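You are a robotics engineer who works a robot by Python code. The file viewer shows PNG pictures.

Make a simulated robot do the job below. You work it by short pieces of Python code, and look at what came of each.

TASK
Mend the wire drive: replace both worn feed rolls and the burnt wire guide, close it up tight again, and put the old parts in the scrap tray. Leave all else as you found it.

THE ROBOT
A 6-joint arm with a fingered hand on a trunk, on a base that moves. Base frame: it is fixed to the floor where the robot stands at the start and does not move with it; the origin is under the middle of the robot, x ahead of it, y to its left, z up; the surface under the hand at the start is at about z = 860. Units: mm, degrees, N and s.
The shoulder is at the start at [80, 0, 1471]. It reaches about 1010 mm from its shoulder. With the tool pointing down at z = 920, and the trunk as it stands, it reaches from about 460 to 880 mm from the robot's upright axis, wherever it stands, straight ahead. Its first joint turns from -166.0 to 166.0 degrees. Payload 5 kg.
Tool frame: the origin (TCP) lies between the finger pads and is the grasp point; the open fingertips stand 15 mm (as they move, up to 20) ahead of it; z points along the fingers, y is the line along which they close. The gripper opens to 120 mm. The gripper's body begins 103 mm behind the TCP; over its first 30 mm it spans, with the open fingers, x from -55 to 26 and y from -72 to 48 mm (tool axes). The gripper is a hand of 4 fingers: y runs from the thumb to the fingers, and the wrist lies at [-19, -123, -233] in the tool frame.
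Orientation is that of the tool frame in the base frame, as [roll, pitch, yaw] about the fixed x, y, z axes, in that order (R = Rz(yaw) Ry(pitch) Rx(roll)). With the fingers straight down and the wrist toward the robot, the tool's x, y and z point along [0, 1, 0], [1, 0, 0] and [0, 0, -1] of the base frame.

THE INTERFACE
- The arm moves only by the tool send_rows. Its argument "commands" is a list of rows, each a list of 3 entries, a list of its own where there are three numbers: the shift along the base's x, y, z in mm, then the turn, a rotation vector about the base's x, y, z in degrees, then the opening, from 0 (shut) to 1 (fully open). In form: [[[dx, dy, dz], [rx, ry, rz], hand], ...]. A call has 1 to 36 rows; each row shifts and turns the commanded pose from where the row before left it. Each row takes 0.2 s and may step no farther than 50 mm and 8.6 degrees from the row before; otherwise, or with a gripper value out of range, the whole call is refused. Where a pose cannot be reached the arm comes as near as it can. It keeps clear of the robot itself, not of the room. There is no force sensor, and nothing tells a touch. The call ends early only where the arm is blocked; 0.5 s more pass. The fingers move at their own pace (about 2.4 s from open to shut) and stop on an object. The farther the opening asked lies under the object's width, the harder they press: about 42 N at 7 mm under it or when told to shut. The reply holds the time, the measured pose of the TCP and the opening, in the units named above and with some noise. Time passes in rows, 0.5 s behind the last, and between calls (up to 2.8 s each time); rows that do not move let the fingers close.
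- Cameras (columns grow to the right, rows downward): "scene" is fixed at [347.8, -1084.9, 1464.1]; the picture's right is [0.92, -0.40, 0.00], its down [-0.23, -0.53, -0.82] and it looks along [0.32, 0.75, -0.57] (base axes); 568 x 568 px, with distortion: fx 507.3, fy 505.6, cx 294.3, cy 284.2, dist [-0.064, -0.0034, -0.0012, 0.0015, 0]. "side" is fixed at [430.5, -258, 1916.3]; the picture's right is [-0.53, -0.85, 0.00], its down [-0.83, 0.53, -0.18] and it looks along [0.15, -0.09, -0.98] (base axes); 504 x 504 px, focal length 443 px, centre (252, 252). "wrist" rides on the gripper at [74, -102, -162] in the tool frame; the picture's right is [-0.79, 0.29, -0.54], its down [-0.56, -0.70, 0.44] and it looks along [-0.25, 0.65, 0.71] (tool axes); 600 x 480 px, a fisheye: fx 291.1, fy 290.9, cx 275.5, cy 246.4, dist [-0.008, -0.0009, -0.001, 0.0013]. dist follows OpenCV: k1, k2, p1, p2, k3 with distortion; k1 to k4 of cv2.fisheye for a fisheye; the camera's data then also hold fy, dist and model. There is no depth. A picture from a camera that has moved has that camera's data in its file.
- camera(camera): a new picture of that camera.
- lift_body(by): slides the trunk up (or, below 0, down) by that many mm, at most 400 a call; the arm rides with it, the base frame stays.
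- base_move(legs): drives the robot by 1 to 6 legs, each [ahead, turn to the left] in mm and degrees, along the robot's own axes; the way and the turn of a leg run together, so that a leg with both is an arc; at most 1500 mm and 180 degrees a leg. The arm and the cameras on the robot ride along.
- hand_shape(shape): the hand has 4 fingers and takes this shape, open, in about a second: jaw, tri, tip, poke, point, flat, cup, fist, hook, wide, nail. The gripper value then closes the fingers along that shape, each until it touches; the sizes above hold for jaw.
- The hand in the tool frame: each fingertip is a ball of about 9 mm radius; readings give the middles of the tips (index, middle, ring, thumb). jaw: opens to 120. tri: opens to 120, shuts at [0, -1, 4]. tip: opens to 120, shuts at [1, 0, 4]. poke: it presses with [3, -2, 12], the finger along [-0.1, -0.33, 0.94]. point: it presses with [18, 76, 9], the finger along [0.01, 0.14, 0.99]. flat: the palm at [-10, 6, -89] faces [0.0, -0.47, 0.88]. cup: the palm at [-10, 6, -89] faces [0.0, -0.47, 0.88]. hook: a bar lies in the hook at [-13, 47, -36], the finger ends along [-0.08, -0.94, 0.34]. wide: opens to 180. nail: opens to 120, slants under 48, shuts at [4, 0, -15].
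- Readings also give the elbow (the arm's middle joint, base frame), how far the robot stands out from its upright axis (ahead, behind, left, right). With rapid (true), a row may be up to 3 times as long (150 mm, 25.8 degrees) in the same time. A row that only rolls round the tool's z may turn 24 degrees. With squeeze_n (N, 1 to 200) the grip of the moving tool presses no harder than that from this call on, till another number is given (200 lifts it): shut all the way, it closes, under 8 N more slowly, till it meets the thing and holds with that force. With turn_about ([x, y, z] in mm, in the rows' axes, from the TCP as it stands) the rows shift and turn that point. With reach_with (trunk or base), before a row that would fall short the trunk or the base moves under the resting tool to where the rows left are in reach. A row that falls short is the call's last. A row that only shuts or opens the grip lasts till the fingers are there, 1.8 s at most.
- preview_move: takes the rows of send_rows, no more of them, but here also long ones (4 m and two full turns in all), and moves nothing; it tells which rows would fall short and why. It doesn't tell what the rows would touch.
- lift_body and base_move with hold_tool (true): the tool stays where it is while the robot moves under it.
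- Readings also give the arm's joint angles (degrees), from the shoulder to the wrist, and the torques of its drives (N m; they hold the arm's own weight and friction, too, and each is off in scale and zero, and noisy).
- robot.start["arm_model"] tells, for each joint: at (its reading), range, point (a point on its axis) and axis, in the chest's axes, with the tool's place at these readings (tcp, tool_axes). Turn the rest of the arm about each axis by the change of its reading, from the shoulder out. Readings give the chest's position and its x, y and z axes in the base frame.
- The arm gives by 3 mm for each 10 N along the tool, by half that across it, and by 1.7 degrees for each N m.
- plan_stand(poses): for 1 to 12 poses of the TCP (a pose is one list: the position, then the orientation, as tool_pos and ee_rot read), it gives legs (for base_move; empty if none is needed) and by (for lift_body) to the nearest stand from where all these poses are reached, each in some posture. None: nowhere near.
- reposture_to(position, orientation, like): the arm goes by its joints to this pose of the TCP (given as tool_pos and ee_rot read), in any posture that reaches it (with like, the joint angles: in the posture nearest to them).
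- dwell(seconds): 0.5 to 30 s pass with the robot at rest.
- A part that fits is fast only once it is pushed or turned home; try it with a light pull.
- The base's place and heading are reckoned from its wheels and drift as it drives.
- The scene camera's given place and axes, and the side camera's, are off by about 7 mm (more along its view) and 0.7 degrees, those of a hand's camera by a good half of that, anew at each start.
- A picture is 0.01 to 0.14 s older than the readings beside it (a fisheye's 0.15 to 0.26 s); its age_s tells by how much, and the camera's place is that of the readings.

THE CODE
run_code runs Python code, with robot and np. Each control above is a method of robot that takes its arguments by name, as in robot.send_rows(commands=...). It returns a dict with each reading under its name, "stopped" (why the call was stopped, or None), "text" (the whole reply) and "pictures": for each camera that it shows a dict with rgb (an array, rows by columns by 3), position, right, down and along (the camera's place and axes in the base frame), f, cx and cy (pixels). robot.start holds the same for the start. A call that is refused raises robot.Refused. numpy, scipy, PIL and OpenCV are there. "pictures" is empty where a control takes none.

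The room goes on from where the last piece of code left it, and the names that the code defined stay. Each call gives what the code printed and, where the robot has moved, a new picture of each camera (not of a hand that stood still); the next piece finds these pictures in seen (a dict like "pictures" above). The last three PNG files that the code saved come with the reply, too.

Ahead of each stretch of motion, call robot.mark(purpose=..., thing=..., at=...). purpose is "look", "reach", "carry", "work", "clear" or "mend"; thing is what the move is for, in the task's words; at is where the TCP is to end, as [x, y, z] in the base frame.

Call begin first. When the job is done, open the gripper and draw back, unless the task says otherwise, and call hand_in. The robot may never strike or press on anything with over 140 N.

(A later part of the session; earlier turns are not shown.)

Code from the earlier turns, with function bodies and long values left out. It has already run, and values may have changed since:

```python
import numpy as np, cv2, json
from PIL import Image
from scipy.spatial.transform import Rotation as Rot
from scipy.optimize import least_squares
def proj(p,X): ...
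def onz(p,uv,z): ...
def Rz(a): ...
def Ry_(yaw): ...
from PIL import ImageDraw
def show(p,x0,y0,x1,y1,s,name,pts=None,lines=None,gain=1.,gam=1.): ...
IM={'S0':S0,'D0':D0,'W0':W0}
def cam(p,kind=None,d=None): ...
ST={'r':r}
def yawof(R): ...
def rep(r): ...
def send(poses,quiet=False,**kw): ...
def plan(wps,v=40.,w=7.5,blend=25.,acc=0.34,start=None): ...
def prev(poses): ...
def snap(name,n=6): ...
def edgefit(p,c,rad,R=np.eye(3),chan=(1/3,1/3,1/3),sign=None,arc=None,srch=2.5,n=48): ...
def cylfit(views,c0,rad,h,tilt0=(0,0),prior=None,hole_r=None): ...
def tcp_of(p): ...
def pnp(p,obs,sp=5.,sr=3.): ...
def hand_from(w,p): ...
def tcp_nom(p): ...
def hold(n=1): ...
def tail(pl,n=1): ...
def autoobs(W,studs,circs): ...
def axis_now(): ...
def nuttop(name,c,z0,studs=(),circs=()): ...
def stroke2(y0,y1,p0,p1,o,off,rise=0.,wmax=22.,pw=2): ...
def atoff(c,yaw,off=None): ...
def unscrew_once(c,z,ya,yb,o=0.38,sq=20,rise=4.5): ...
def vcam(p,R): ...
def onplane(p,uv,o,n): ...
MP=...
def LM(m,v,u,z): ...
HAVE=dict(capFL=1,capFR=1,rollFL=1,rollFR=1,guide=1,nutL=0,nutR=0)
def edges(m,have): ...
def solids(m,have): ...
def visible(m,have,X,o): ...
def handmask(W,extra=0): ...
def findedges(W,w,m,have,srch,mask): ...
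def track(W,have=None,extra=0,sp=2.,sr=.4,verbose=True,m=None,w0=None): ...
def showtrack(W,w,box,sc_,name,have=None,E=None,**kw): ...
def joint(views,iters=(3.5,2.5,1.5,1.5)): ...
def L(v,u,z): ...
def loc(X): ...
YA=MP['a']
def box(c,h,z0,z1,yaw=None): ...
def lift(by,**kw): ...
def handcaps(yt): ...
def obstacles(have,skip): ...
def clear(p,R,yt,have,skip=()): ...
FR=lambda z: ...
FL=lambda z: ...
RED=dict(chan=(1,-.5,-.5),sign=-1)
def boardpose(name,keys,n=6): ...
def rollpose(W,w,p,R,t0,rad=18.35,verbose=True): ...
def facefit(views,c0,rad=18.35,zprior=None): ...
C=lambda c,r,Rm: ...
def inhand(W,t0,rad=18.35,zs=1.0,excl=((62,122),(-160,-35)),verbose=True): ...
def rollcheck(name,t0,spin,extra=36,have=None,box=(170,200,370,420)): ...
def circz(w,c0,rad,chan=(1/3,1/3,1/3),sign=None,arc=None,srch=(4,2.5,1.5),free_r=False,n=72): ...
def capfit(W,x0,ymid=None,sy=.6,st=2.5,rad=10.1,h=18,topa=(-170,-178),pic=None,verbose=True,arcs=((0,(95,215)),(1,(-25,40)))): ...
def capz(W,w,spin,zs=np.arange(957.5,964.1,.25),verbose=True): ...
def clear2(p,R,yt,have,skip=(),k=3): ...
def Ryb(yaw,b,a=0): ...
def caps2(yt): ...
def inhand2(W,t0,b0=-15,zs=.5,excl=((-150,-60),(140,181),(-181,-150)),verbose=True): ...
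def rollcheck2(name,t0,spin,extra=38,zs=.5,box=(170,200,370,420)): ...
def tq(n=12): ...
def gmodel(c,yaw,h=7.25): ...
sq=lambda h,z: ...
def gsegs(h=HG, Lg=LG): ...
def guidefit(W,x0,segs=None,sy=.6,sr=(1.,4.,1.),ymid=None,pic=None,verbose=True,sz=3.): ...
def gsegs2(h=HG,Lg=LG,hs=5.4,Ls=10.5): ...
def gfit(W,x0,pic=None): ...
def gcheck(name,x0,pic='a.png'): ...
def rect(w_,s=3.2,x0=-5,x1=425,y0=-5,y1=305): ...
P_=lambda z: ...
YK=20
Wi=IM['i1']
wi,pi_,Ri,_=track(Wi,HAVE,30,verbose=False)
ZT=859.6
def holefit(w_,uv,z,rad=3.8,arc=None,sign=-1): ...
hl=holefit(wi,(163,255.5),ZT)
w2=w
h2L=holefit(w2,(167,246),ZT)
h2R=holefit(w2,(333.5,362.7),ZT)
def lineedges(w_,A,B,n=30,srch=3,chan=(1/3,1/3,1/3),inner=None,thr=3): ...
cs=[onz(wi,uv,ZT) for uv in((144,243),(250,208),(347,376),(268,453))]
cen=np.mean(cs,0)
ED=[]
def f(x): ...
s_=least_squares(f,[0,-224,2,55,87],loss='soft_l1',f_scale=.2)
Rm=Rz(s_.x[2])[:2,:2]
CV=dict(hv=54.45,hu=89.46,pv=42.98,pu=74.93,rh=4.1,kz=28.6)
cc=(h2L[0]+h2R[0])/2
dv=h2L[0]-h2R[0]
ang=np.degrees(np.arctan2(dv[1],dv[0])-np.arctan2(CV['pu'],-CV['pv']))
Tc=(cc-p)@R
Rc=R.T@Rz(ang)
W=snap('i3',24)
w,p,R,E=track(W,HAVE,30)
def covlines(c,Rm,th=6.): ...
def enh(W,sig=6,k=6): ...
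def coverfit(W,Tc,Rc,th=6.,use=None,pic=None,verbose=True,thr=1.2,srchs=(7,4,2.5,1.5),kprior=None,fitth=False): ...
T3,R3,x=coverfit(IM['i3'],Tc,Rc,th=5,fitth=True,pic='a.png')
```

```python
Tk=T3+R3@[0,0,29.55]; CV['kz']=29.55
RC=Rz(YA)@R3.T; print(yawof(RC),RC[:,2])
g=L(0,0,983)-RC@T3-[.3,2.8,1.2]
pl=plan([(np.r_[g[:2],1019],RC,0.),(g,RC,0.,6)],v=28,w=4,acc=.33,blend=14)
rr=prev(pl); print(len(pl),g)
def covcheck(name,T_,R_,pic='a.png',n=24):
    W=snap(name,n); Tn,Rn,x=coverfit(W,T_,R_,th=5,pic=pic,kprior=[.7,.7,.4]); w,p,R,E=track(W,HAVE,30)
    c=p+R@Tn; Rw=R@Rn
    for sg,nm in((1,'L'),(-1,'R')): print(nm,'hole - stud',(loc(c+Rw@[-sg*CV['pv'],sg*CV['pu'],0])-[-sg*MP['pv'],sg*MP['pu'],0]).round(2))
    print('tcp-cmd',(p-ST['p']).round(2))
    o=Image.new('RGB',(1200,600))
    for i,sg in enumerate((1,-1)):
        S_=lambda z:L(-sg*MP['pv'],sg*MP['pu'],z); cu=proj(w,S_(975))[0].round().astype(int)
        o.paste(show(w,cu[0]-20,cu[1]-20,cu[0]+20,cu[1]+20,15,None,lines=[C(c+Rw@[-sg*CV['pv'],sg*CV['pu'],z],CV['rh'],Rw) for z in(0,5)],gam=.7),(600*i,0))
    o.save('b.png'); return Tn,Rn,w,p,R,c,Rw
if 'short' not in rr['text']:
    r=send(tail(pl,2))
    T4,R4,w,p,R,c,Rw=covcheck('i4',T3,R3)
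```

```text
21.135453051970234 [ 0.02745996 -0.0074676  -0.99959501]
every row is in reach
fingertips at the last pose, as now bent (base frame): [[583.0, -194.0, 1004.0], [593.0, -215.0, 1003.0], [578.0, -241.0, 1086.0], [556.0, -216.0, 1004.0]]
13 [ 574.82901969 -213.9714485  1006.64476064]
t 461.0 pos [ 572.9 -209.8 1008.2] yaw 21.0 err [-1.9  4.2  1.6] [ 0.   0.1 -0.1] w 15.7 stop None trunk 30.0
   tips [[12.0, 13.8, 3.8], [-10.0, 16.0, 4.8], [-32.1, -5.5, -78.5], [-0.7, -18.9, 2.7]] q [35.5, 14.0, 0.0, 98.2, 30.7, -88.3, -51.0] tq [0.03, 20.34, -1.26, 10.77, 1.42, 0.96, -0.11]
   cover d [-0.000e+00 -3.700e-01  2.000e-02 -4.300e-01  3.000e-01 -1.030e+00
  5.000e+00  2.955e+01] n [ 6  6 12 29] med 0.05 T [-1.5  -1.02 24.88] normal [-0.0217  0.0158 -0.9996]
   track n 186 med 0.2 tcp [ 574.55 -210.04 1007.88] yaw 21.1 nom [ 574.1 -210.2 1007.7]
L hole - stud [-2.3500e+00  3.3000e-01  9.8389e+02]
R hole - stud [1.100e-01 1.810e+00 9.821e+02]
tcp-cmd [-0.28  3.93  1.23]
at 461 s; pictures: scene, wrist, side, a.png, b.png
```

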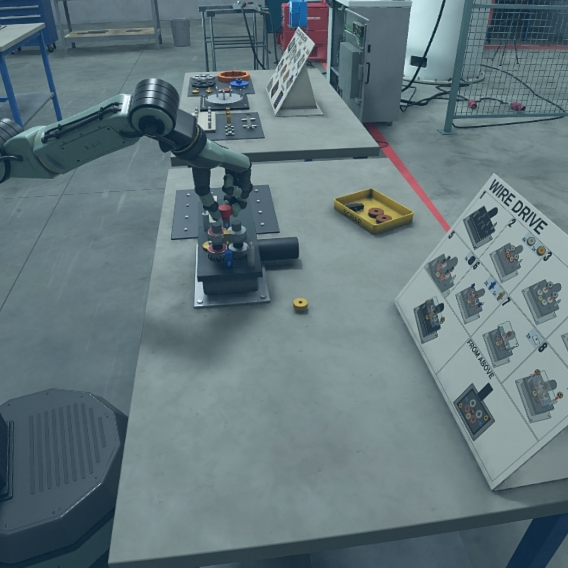

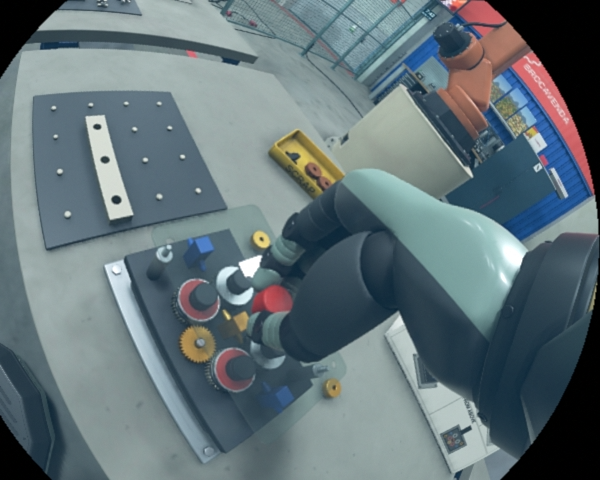

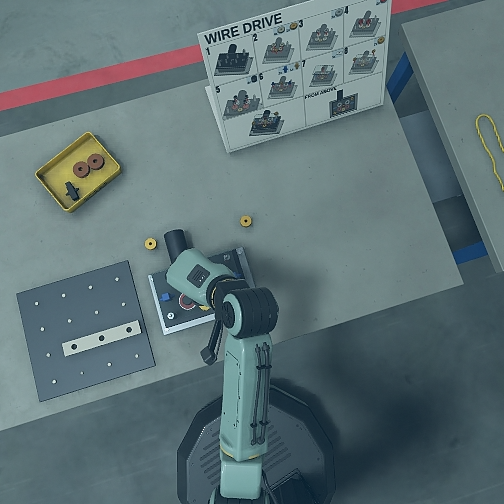

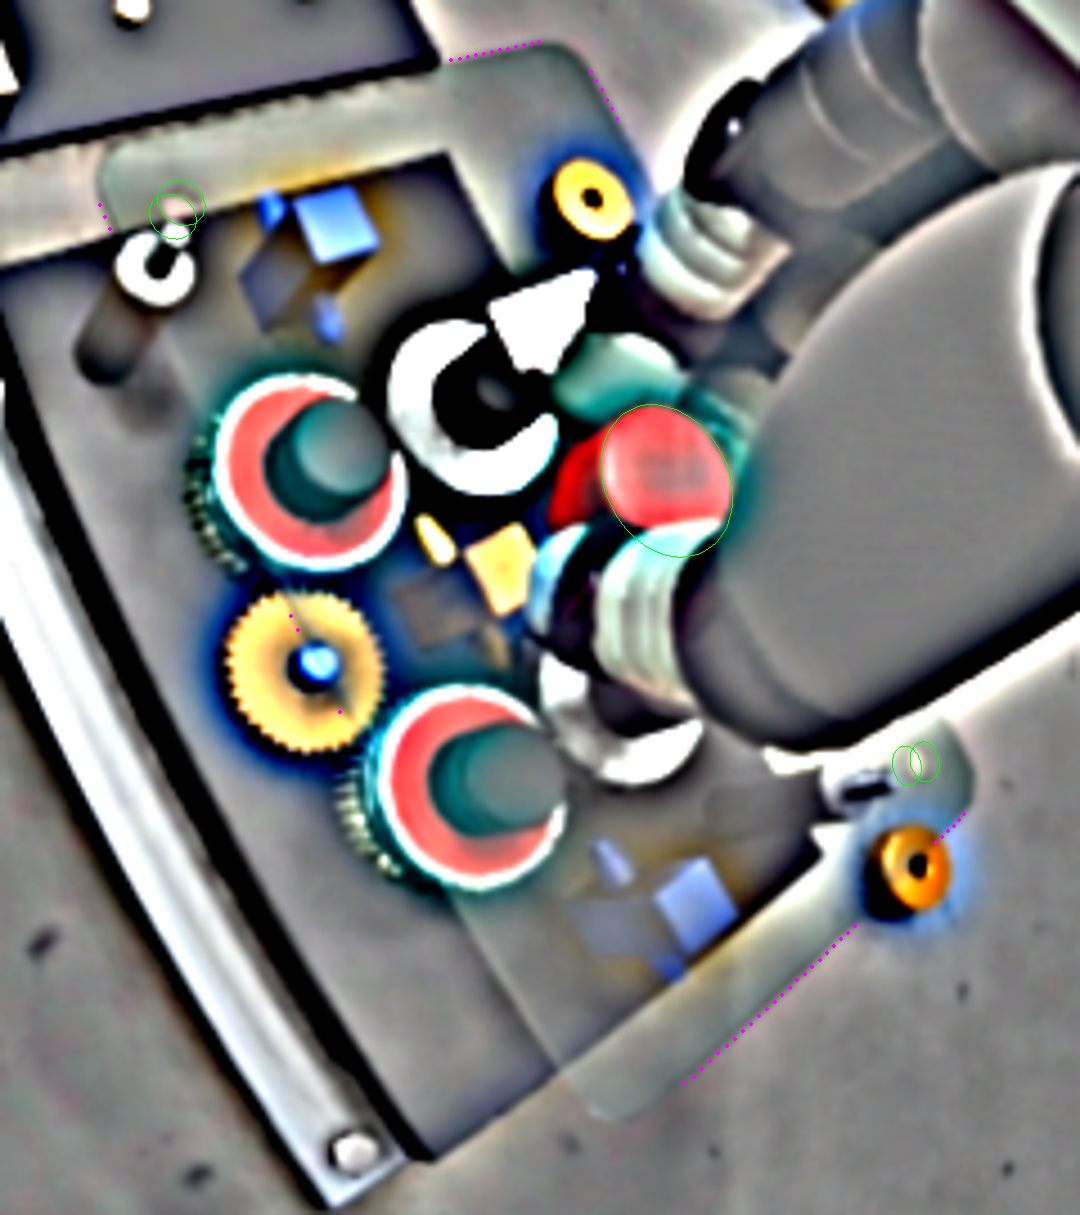

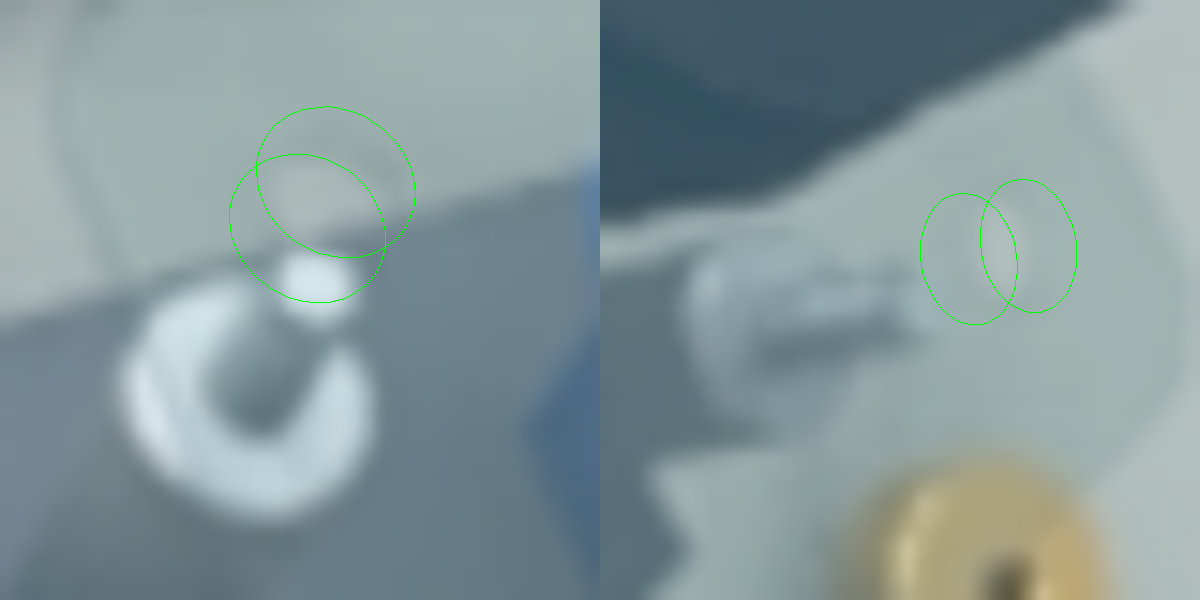

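```python
SL=lambda z:L(-MP['pv'],MP['pu'],z); SR=lambda z:L(MP['pv'],-MP['pu'],z)
cu=proj(w,SL(975))[0].round().astype(int); uv=np.array([cu[0]-20+(317+.5)/15-.5,cu[1]-20+(286+.5)/15-.5])
for z in (976,978,980): print(z,loc(onz(w,uv,z))-[-MP['pv'],MP['pu'],0])
def covmove(c,Rw,p,R,z,gain=1.):
    dR=Rz(YA)@Rw.T; dR=Rot.from_rotvec(Rot.from_matrix(dR).as_rotvec()*gain).as_matrix()
    Tt=(c-p)@R; Rn=dR@ST['R']; return ST['p']+ST['R']@Tt+(L(0,0,z)-c)-Rn@Tt,Rn
t1,R1=covmove(c,Rw,p,R,980.3)
r=send(tail(plan([(t1,R1,0.)],v=1.6,w=.6,acc=.9),2))
T4,R4,w,p,R,c,Rw=covcheck('i5',T4,R4,pic=None)
```

```text
976 [6.22532272e-01 3.06013423e-01 9.76000000e+02]
978 [-3.27467728e-01 -4.73986577e-01  9.78000000e+02]
980 [ -1.28746773  -1.25398658 980.        ]
t 462.3 pos [ 573.5 -209.8 1003.3] yaw 20.2 err [-2.3  5.2 -0.6] [-0.2 -0.2  0.1] w 14.9 stop None trunk 30.0
   tips [[12.2, 12.9, 4.5], [-11.2, 16.9, 5.3], [-32.1, -5.5, -78.5], [-0.7, -18.9, 2.7]] q [35.1, 13.5, 0.0, 98.6, 29.5, -87.2, -50.6] tq [0.48, 20.56, -1.4, 10.2, 1.4, 0.85, -0.15]
   cover d [ 0.04  0.11  0.16 -0.05 -0.16 -2.59  5.   29.55] n [ 8  2 39 31] med 0.08 T [-1.56 -0.91 25.04] normal [-0.0183  0.0158 -0.9997]
   track n 187 med 0.21 tcp [ 574.88 -210.81 1004.08] yaw 20.12 nom [ 575.  -209.9 1004.9]
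L hole - stud [ -3.64  -2.   978.2 ]
R hole - stud [  2.88   1.97 979.97]
tcp-cmd [-0.89  4.19  0.16]
at 462 s; pictures: scene, wrist, side, b.png
```

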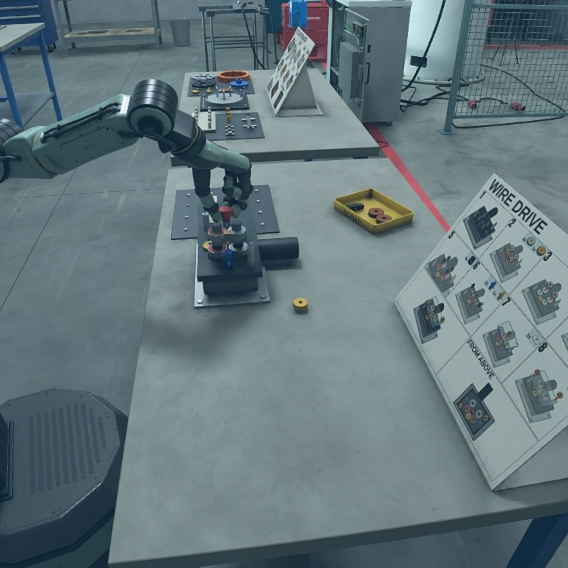

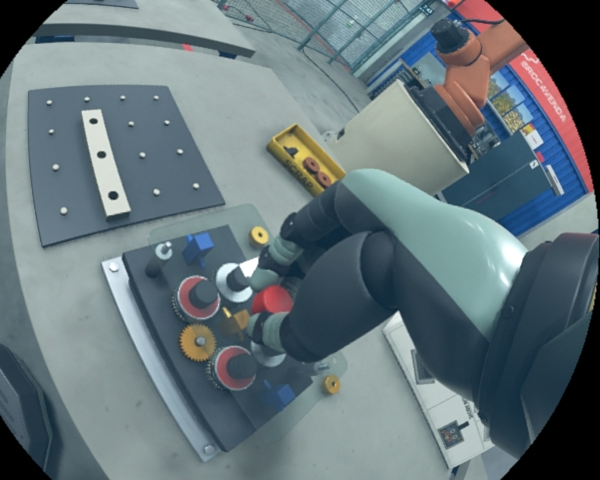

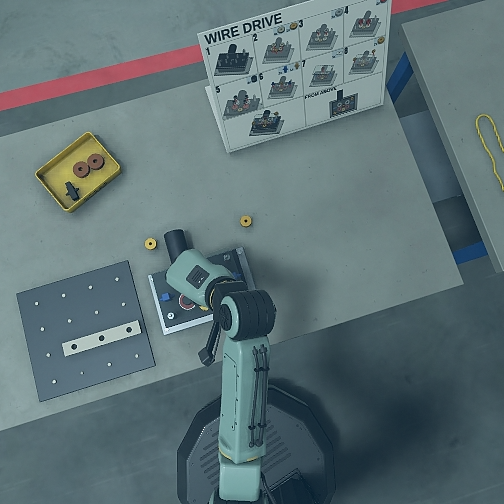

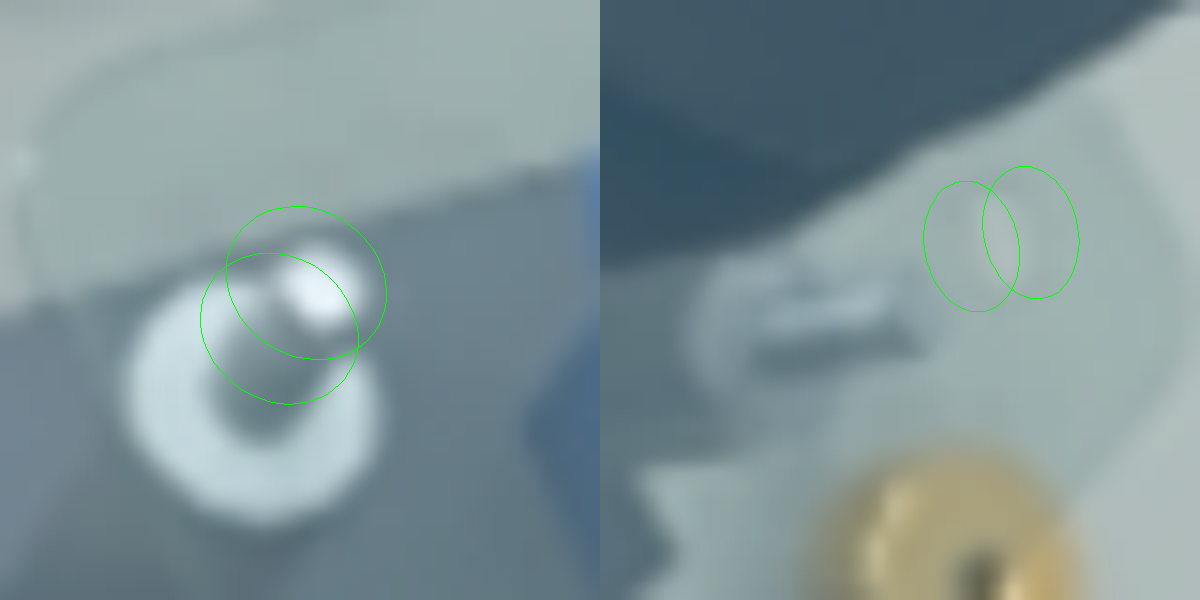

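```python
r=robot.dwell(seconds=1); ST['r']=r; rep(r)
T5,R5,w,p,R,c,Rw=covcheck('i6',T4,R4,pic='a.png')
```

```text
t 463.3 pos [ 573.6 -210.  1003.2] yaw 20.3 err [-2.2  5.  -0.7] [-0.2 -0.2  0.2] w 15.0 stop None trunk 30.0
   tips [[11.4, 13.1, 4.9], [-11.2, 15.7, 4.4], [-32.1, -5.5, -78.5], [0.0, -19.5, 2.7]] q [35.1, 13.5, 0.0, 98.6, 29.5, -87.2, -50.6] tq [-0.48, 20.3, -1.22, 10.62, 1.35, 0.99, -0.08]
   cover d [ 0.1  -0.1   0.03 -0.08 -0.09  0.03  5.   29.55] n [ 8  4 33 31] med 0.07 T [-1.52 -0.96 25.07] normal [-0.0166  0.0144 -0.9998]
   track n 185 med 0.21 tcp [ 575.05 -210.82 1004.87] yaw 20.24 nom [ 575.1 -210.2 1004.8]
L hole - stud [ -3.62  -1.96 978.93]
R hole - stud [  3.12   2.16 980.74]
tcp-cmd [-0.71  4.18  0.94]
at 463 s; pictures: scene, wrist, side, a.png, b.png
```

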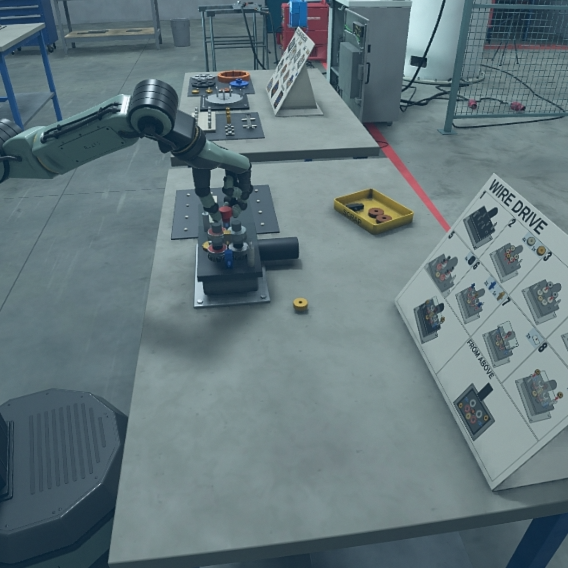

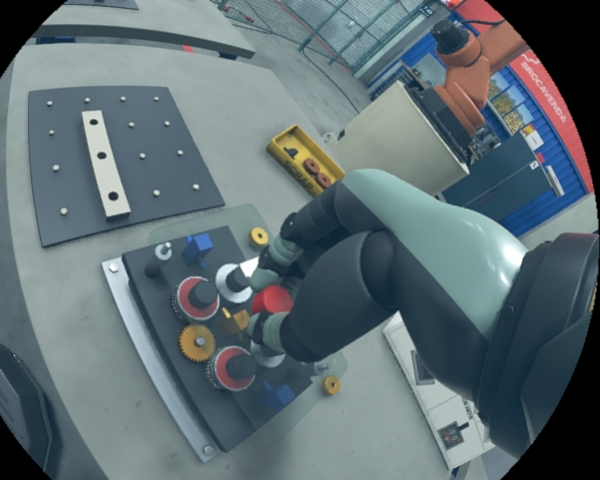

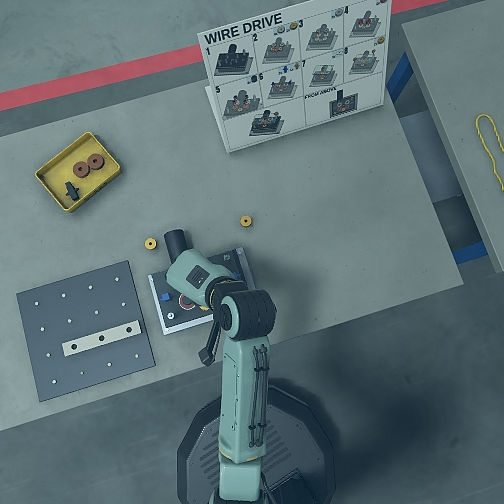

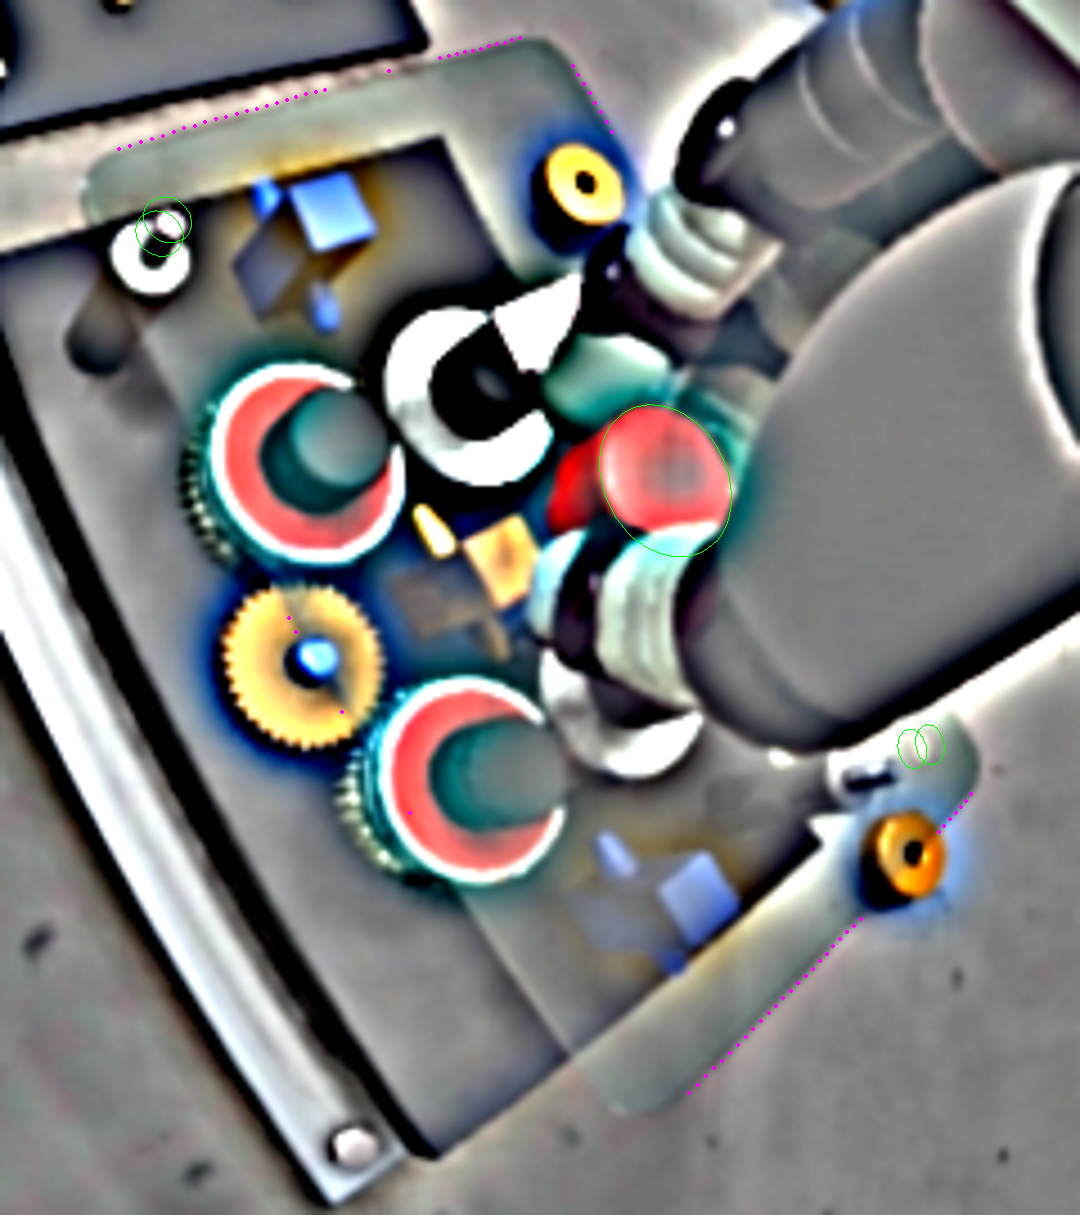

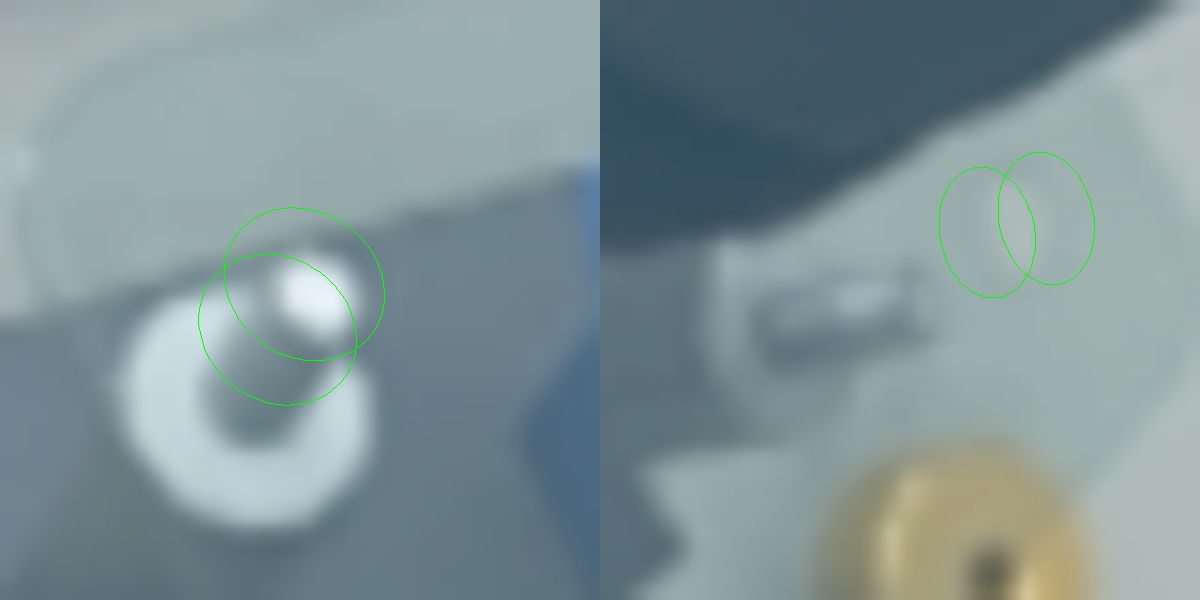

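```python
t1,R1=covmove(c,Rw,p,R,979.8)
pl=plan([(t1,R1,0.)],v=2,w=1.2,acc=.9); pl=tail(pl,1)+[(t1+[0,0,-dz],R1,0.) for dz in(1.2,2.6,4.0,4.6,4.6,4.6)]
r=send(pl)
T5,R5,w,p,R,c,Rw=covcheck('i7',T5,R5,pic=None)
```

```text
t 465.6 pos [ 574.6 -209.7 1001.6] yaw 17.6 err [-1.7  5.7  2.3] [-0.3 -0.3  0.2] w 15.5 stop None trunk 30.0
   tips [[11.4, 13.1, 4.9], [-11.3, 16.0, 4.4], [-32.1, -5.5, -78.5], [0.0, -19.5, 2.7]] q [34.6, 13.3, 0.0, 98.3, 28.2, -85.9, -48.0] tq [0.07, 18.26, -1.64, 9.12, 0.62, 0.9, -0.16]
   cover d [-0.16 -0.14 -0.22 -0.36  0.25  0.97  5.   29.55] n [ 7  4 44 30] med 0.08 T [-1.54 -0.9  24.85] normal [-0.0212  0.0078 -0.9997]
   track n 186 med 0.21 tcp [ 576.85 -211.67 1001.32] yaw 17.52 nom [ 577.2 -211.4 1001.8]
L hole - stud [2.7900e+00 5.5000e-01 9.7666e+02]
R hole - stud [ 5.0000e-02 -9.8000e-01  9.7634e+02]
tcp-cmd [0.54 3.69 2.01]
at 466 s; pictures: scene, wrist, side, b.png
```

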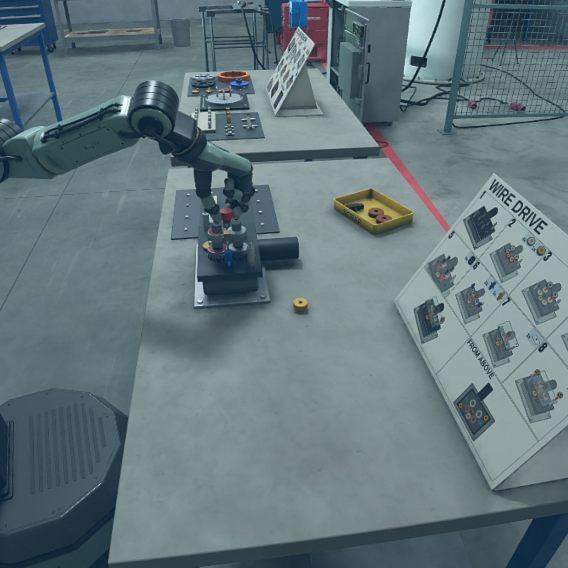

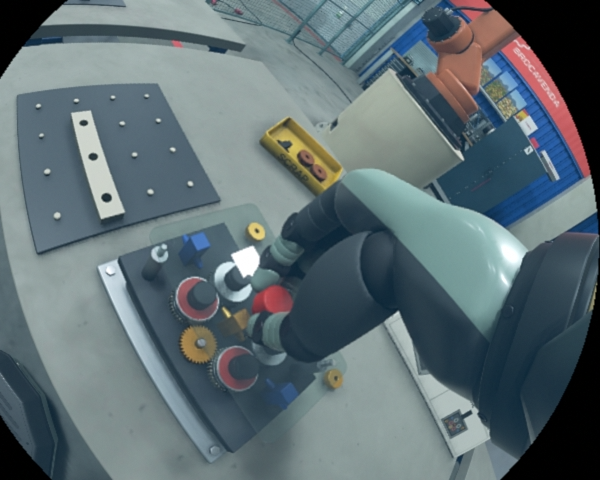

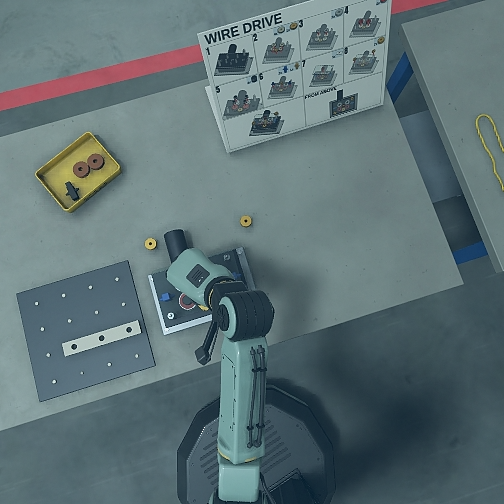

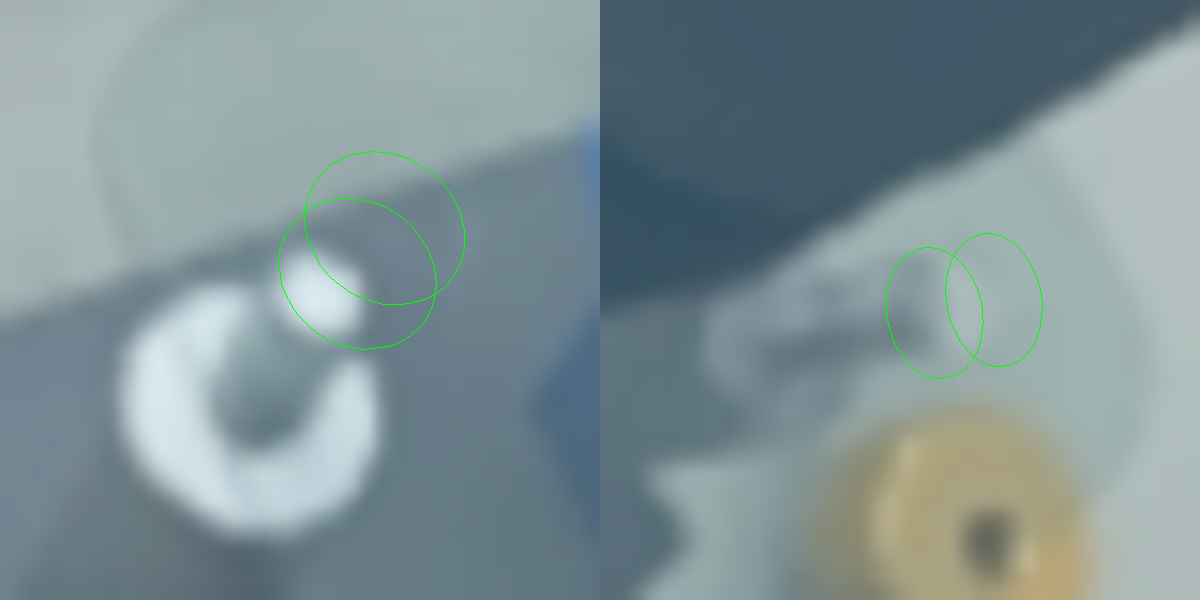

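View /tmp

```text
4.0K	/tmp
```

```python
T5,R5,w,p,R,c,Rw=covcheck('i8',T5,R5,pic=None)
print('cover normal',Rw[:,2].round(4),'yaw',np.degrees(np.arctan2(Rw[1,0],Rw[0,0])).round(2),YA,'c',loc(c).round(2))
t1,R1=covmove(c,Rw,p,R,977.6)
print(t1-ST['p'],np.degrees(Rot.from_matrix(R1@ST['R'].T).as_rotvec()).round(2))
```

```text
cover d [-9.000e-02 -0.000e+00 -3.000e-02  2.000e-02  1.000e-01 -2.000e-02
  5.000e+00  2.955e+01] n [ 7  4 44 29] med 0.06 T [-1.58 -0.92 24.82] normal [-0.0229  0.0082 -0.9997]
   track n 186 med 0.21 tcp [ 576.84 -211.68 1001.3 ] yaw 17.52 nom [ 577.2 -211.4 1001.8]
L hole - stud [2.7800e+00 4.9000e-01 9.7681e+02]
R hole - stud [ 6.0000e-02 -1.0100e+00  9.7621e+02]
tcp-cmd [0.53 3.69 1.99]
cover normal [-0.0042 -0.0046  1.    ] yaw -16.12 -15.15540608681763 c [ 1.4200e+00 -2.6000e-01  9.7651e+02]
[-1.23528984  0.74088267  1.0814016 ] [-0.27  0.24  0.97]
at 466 s; pictures: b.png
```

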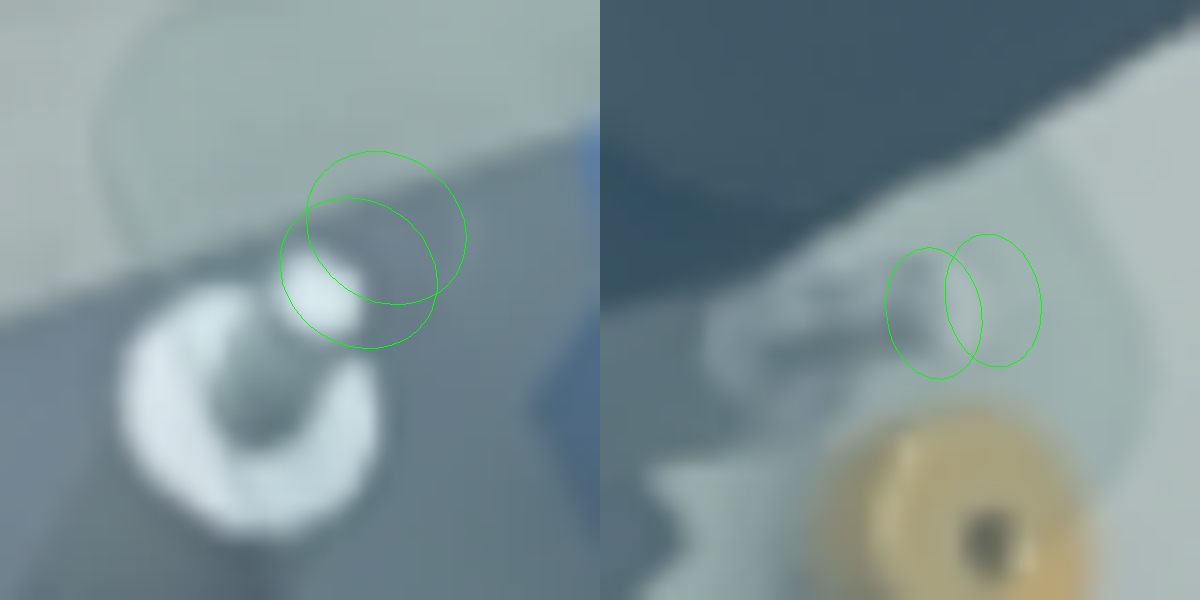

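```python
robot.mark(purpose='carry',thing='cover',at=[575.6,-211,988.5])
p0=ST['p'].copy(); R0=ST['R']
Rm=Rot.from_rotvec(Rot.from_matrix(R1@R0.T).as_rotvec()*.3).as_matrix()@R0
pl=[(p0+(t1-p0)*[.3,.3,1.],Rm,0.),(t1,R1,0.),(t1,R1,0.),(t1,R1,0.)]
r=send(pl)
T5,R5,w,p,R,c,Rw=covcheck('i9',T5,R5,pic=None)
print('cover normal',Rw[:,2].round(4),'yaw',np.degrees(np.arctan2(Rw[1,0],Rw[0,0])).round(2),YA,'c',loc(c).round(2))
```

```text
t 466.5 pos [ 573.7 -211.3 1001. ] yaw 18.3 err [-1.4  3.3  0.6] [ 0.  -0.2 -0.1] w 15.5 stop None trunk 30.0
   tips [[11.4, 13.1, 4.9], [-11.3, 16.0, 4.4], [-32.1, -5.5, -78.5], [0.0, -19.5, 2.7]] q [34.8, 13.5, 0.0, 98.1, 28.6, -86.7, -48.8] tq [0.07, 20.76, -1.72, 10.26, 1.26, 1.02, -0.09]
   cover d [ 2.100e-01 -0.000e+00  2.000e-01 -1.100e-01 -5.300e-01 -1.000e-02
  5.000e+00  2.955e+01] n [ 7  3 44 29] med 0.06 T [-1.64 -0.87 25.03] normal [-0.0136  0.0064 -0.9999]
   track n 176 med 0.21 tcp [ 575.18 -211.66 1000.66] yaw 18.46 nom [ 575.1 -212.8 1001.3]
L hole - stud [-1.4000e-01 -6.4000e-01  9.7551e+02]
R hole - stud [-3.5000e-01 -7.3000e-01  9.7579e+02]
tcp-cmd [0.11 2.96 0.27]
cover normal [-0.0019  0.0012  1.    ] yaw -15.17 -15.15540608681763 c [-2.5000e-01 -6.8000e-01  9.7565e+02]
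at 467 s; pictures: scene, wrist, side, b.png
```

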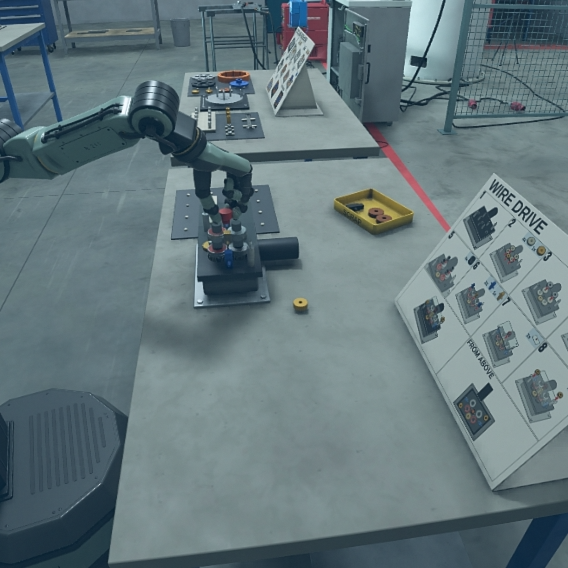

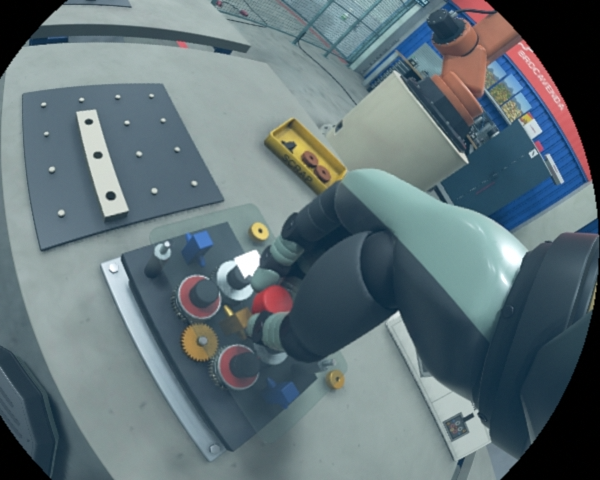

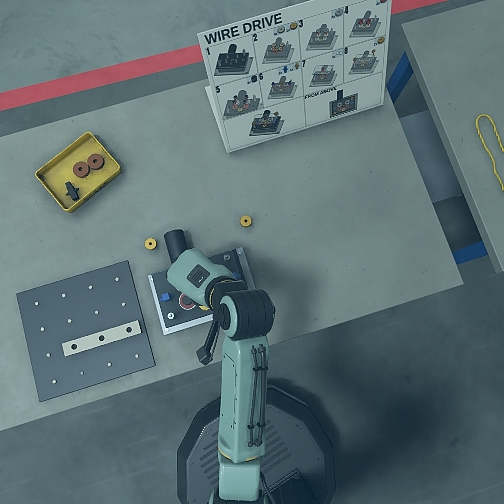

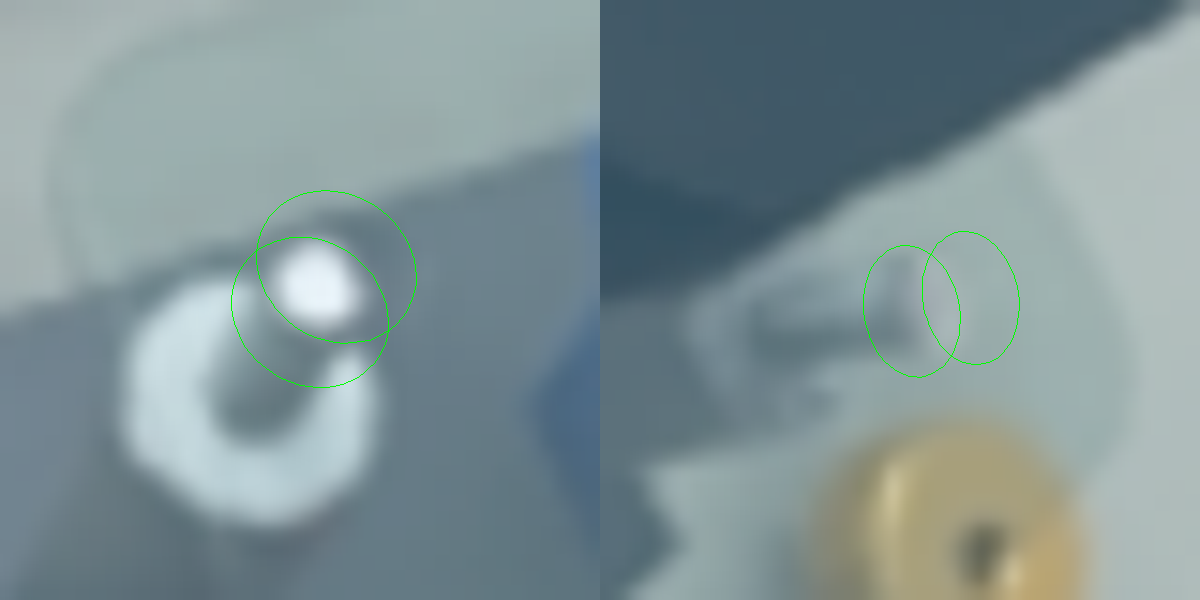

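```python
t1,R1=covmove(c,Rw,p,R,963.4,gain=0.5)
p0=ST['p'].copy(); d=t1-p0; d[:2]*=0.6; print(d)
pl=[(p0+d*[min(1,2*f),min(1,2*f),f],R1,0.) for f in(.12,.3,.52,.73,.9,1.,1.,1.)]
r=send(pl)
T5,R5,w,p,R,c,Rw=covcheck('i10',T5,R5,pic=None)
print('cover normal',Rw[:,2].round(4),'yaw',np.degrees(np.arctan2(Rw[1,0],Rw[0,0])).round(2),YA,'c',loc(c).round(2))
```

```text
[  0.26369626   0.34898566 -12.25133794]
t 468.2 pos [ 572.7 -210.4  988.1] yaw 18.3 err [-2.6  3.9 -0. ] [ 0.  -0.2 -0.1] w 15.5 stop None trunk 30.0
   tips [[11.4, 13.1, 4.9], [-11.3, 16.0, 4.4], [-32.1, -5.5, -78.5], [0.0, -19.5, 2.7]] q [34.8, 13.2, 0.0, 96.5, 28.6, -85.0, -49.7] tq [-0.25, 19.65, -1.81, 10.16, 0.92, 1.33, -0.08]
   cover d [ 3.000e-02 -3.000e-02 -7.000e-02  1.700e-01 -1.000e-02  2.800e-01
  5.000e+00  2.955e+01] n [ 4  4 44 24] med 0.06 T [-1.62 -0.99 24.96] normal [-0.0135  0.0092 -0.9999]
   track n 157 med 0.22 tcp [ 575.39 -211.04  988.99] yaw 18.5 nom [ 576.3 -210.2  988.6]
L hole - stud [1.5000e-01 1.6000e-01 9.6384e+02]
R hole - stud [-7.0000e-01 -2.9000e-01  9.6426e+02]
tcp-cmd [0.06 3.24 0.85]
cover normal [-0.001   0.0023  1.    ] yaw -15.41 -15.15540608681763 c [-2.7000e-01 -6.0000e-02  9.6405e+02]
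at 468 s; pictures: scene, wrist, side, b.png
```

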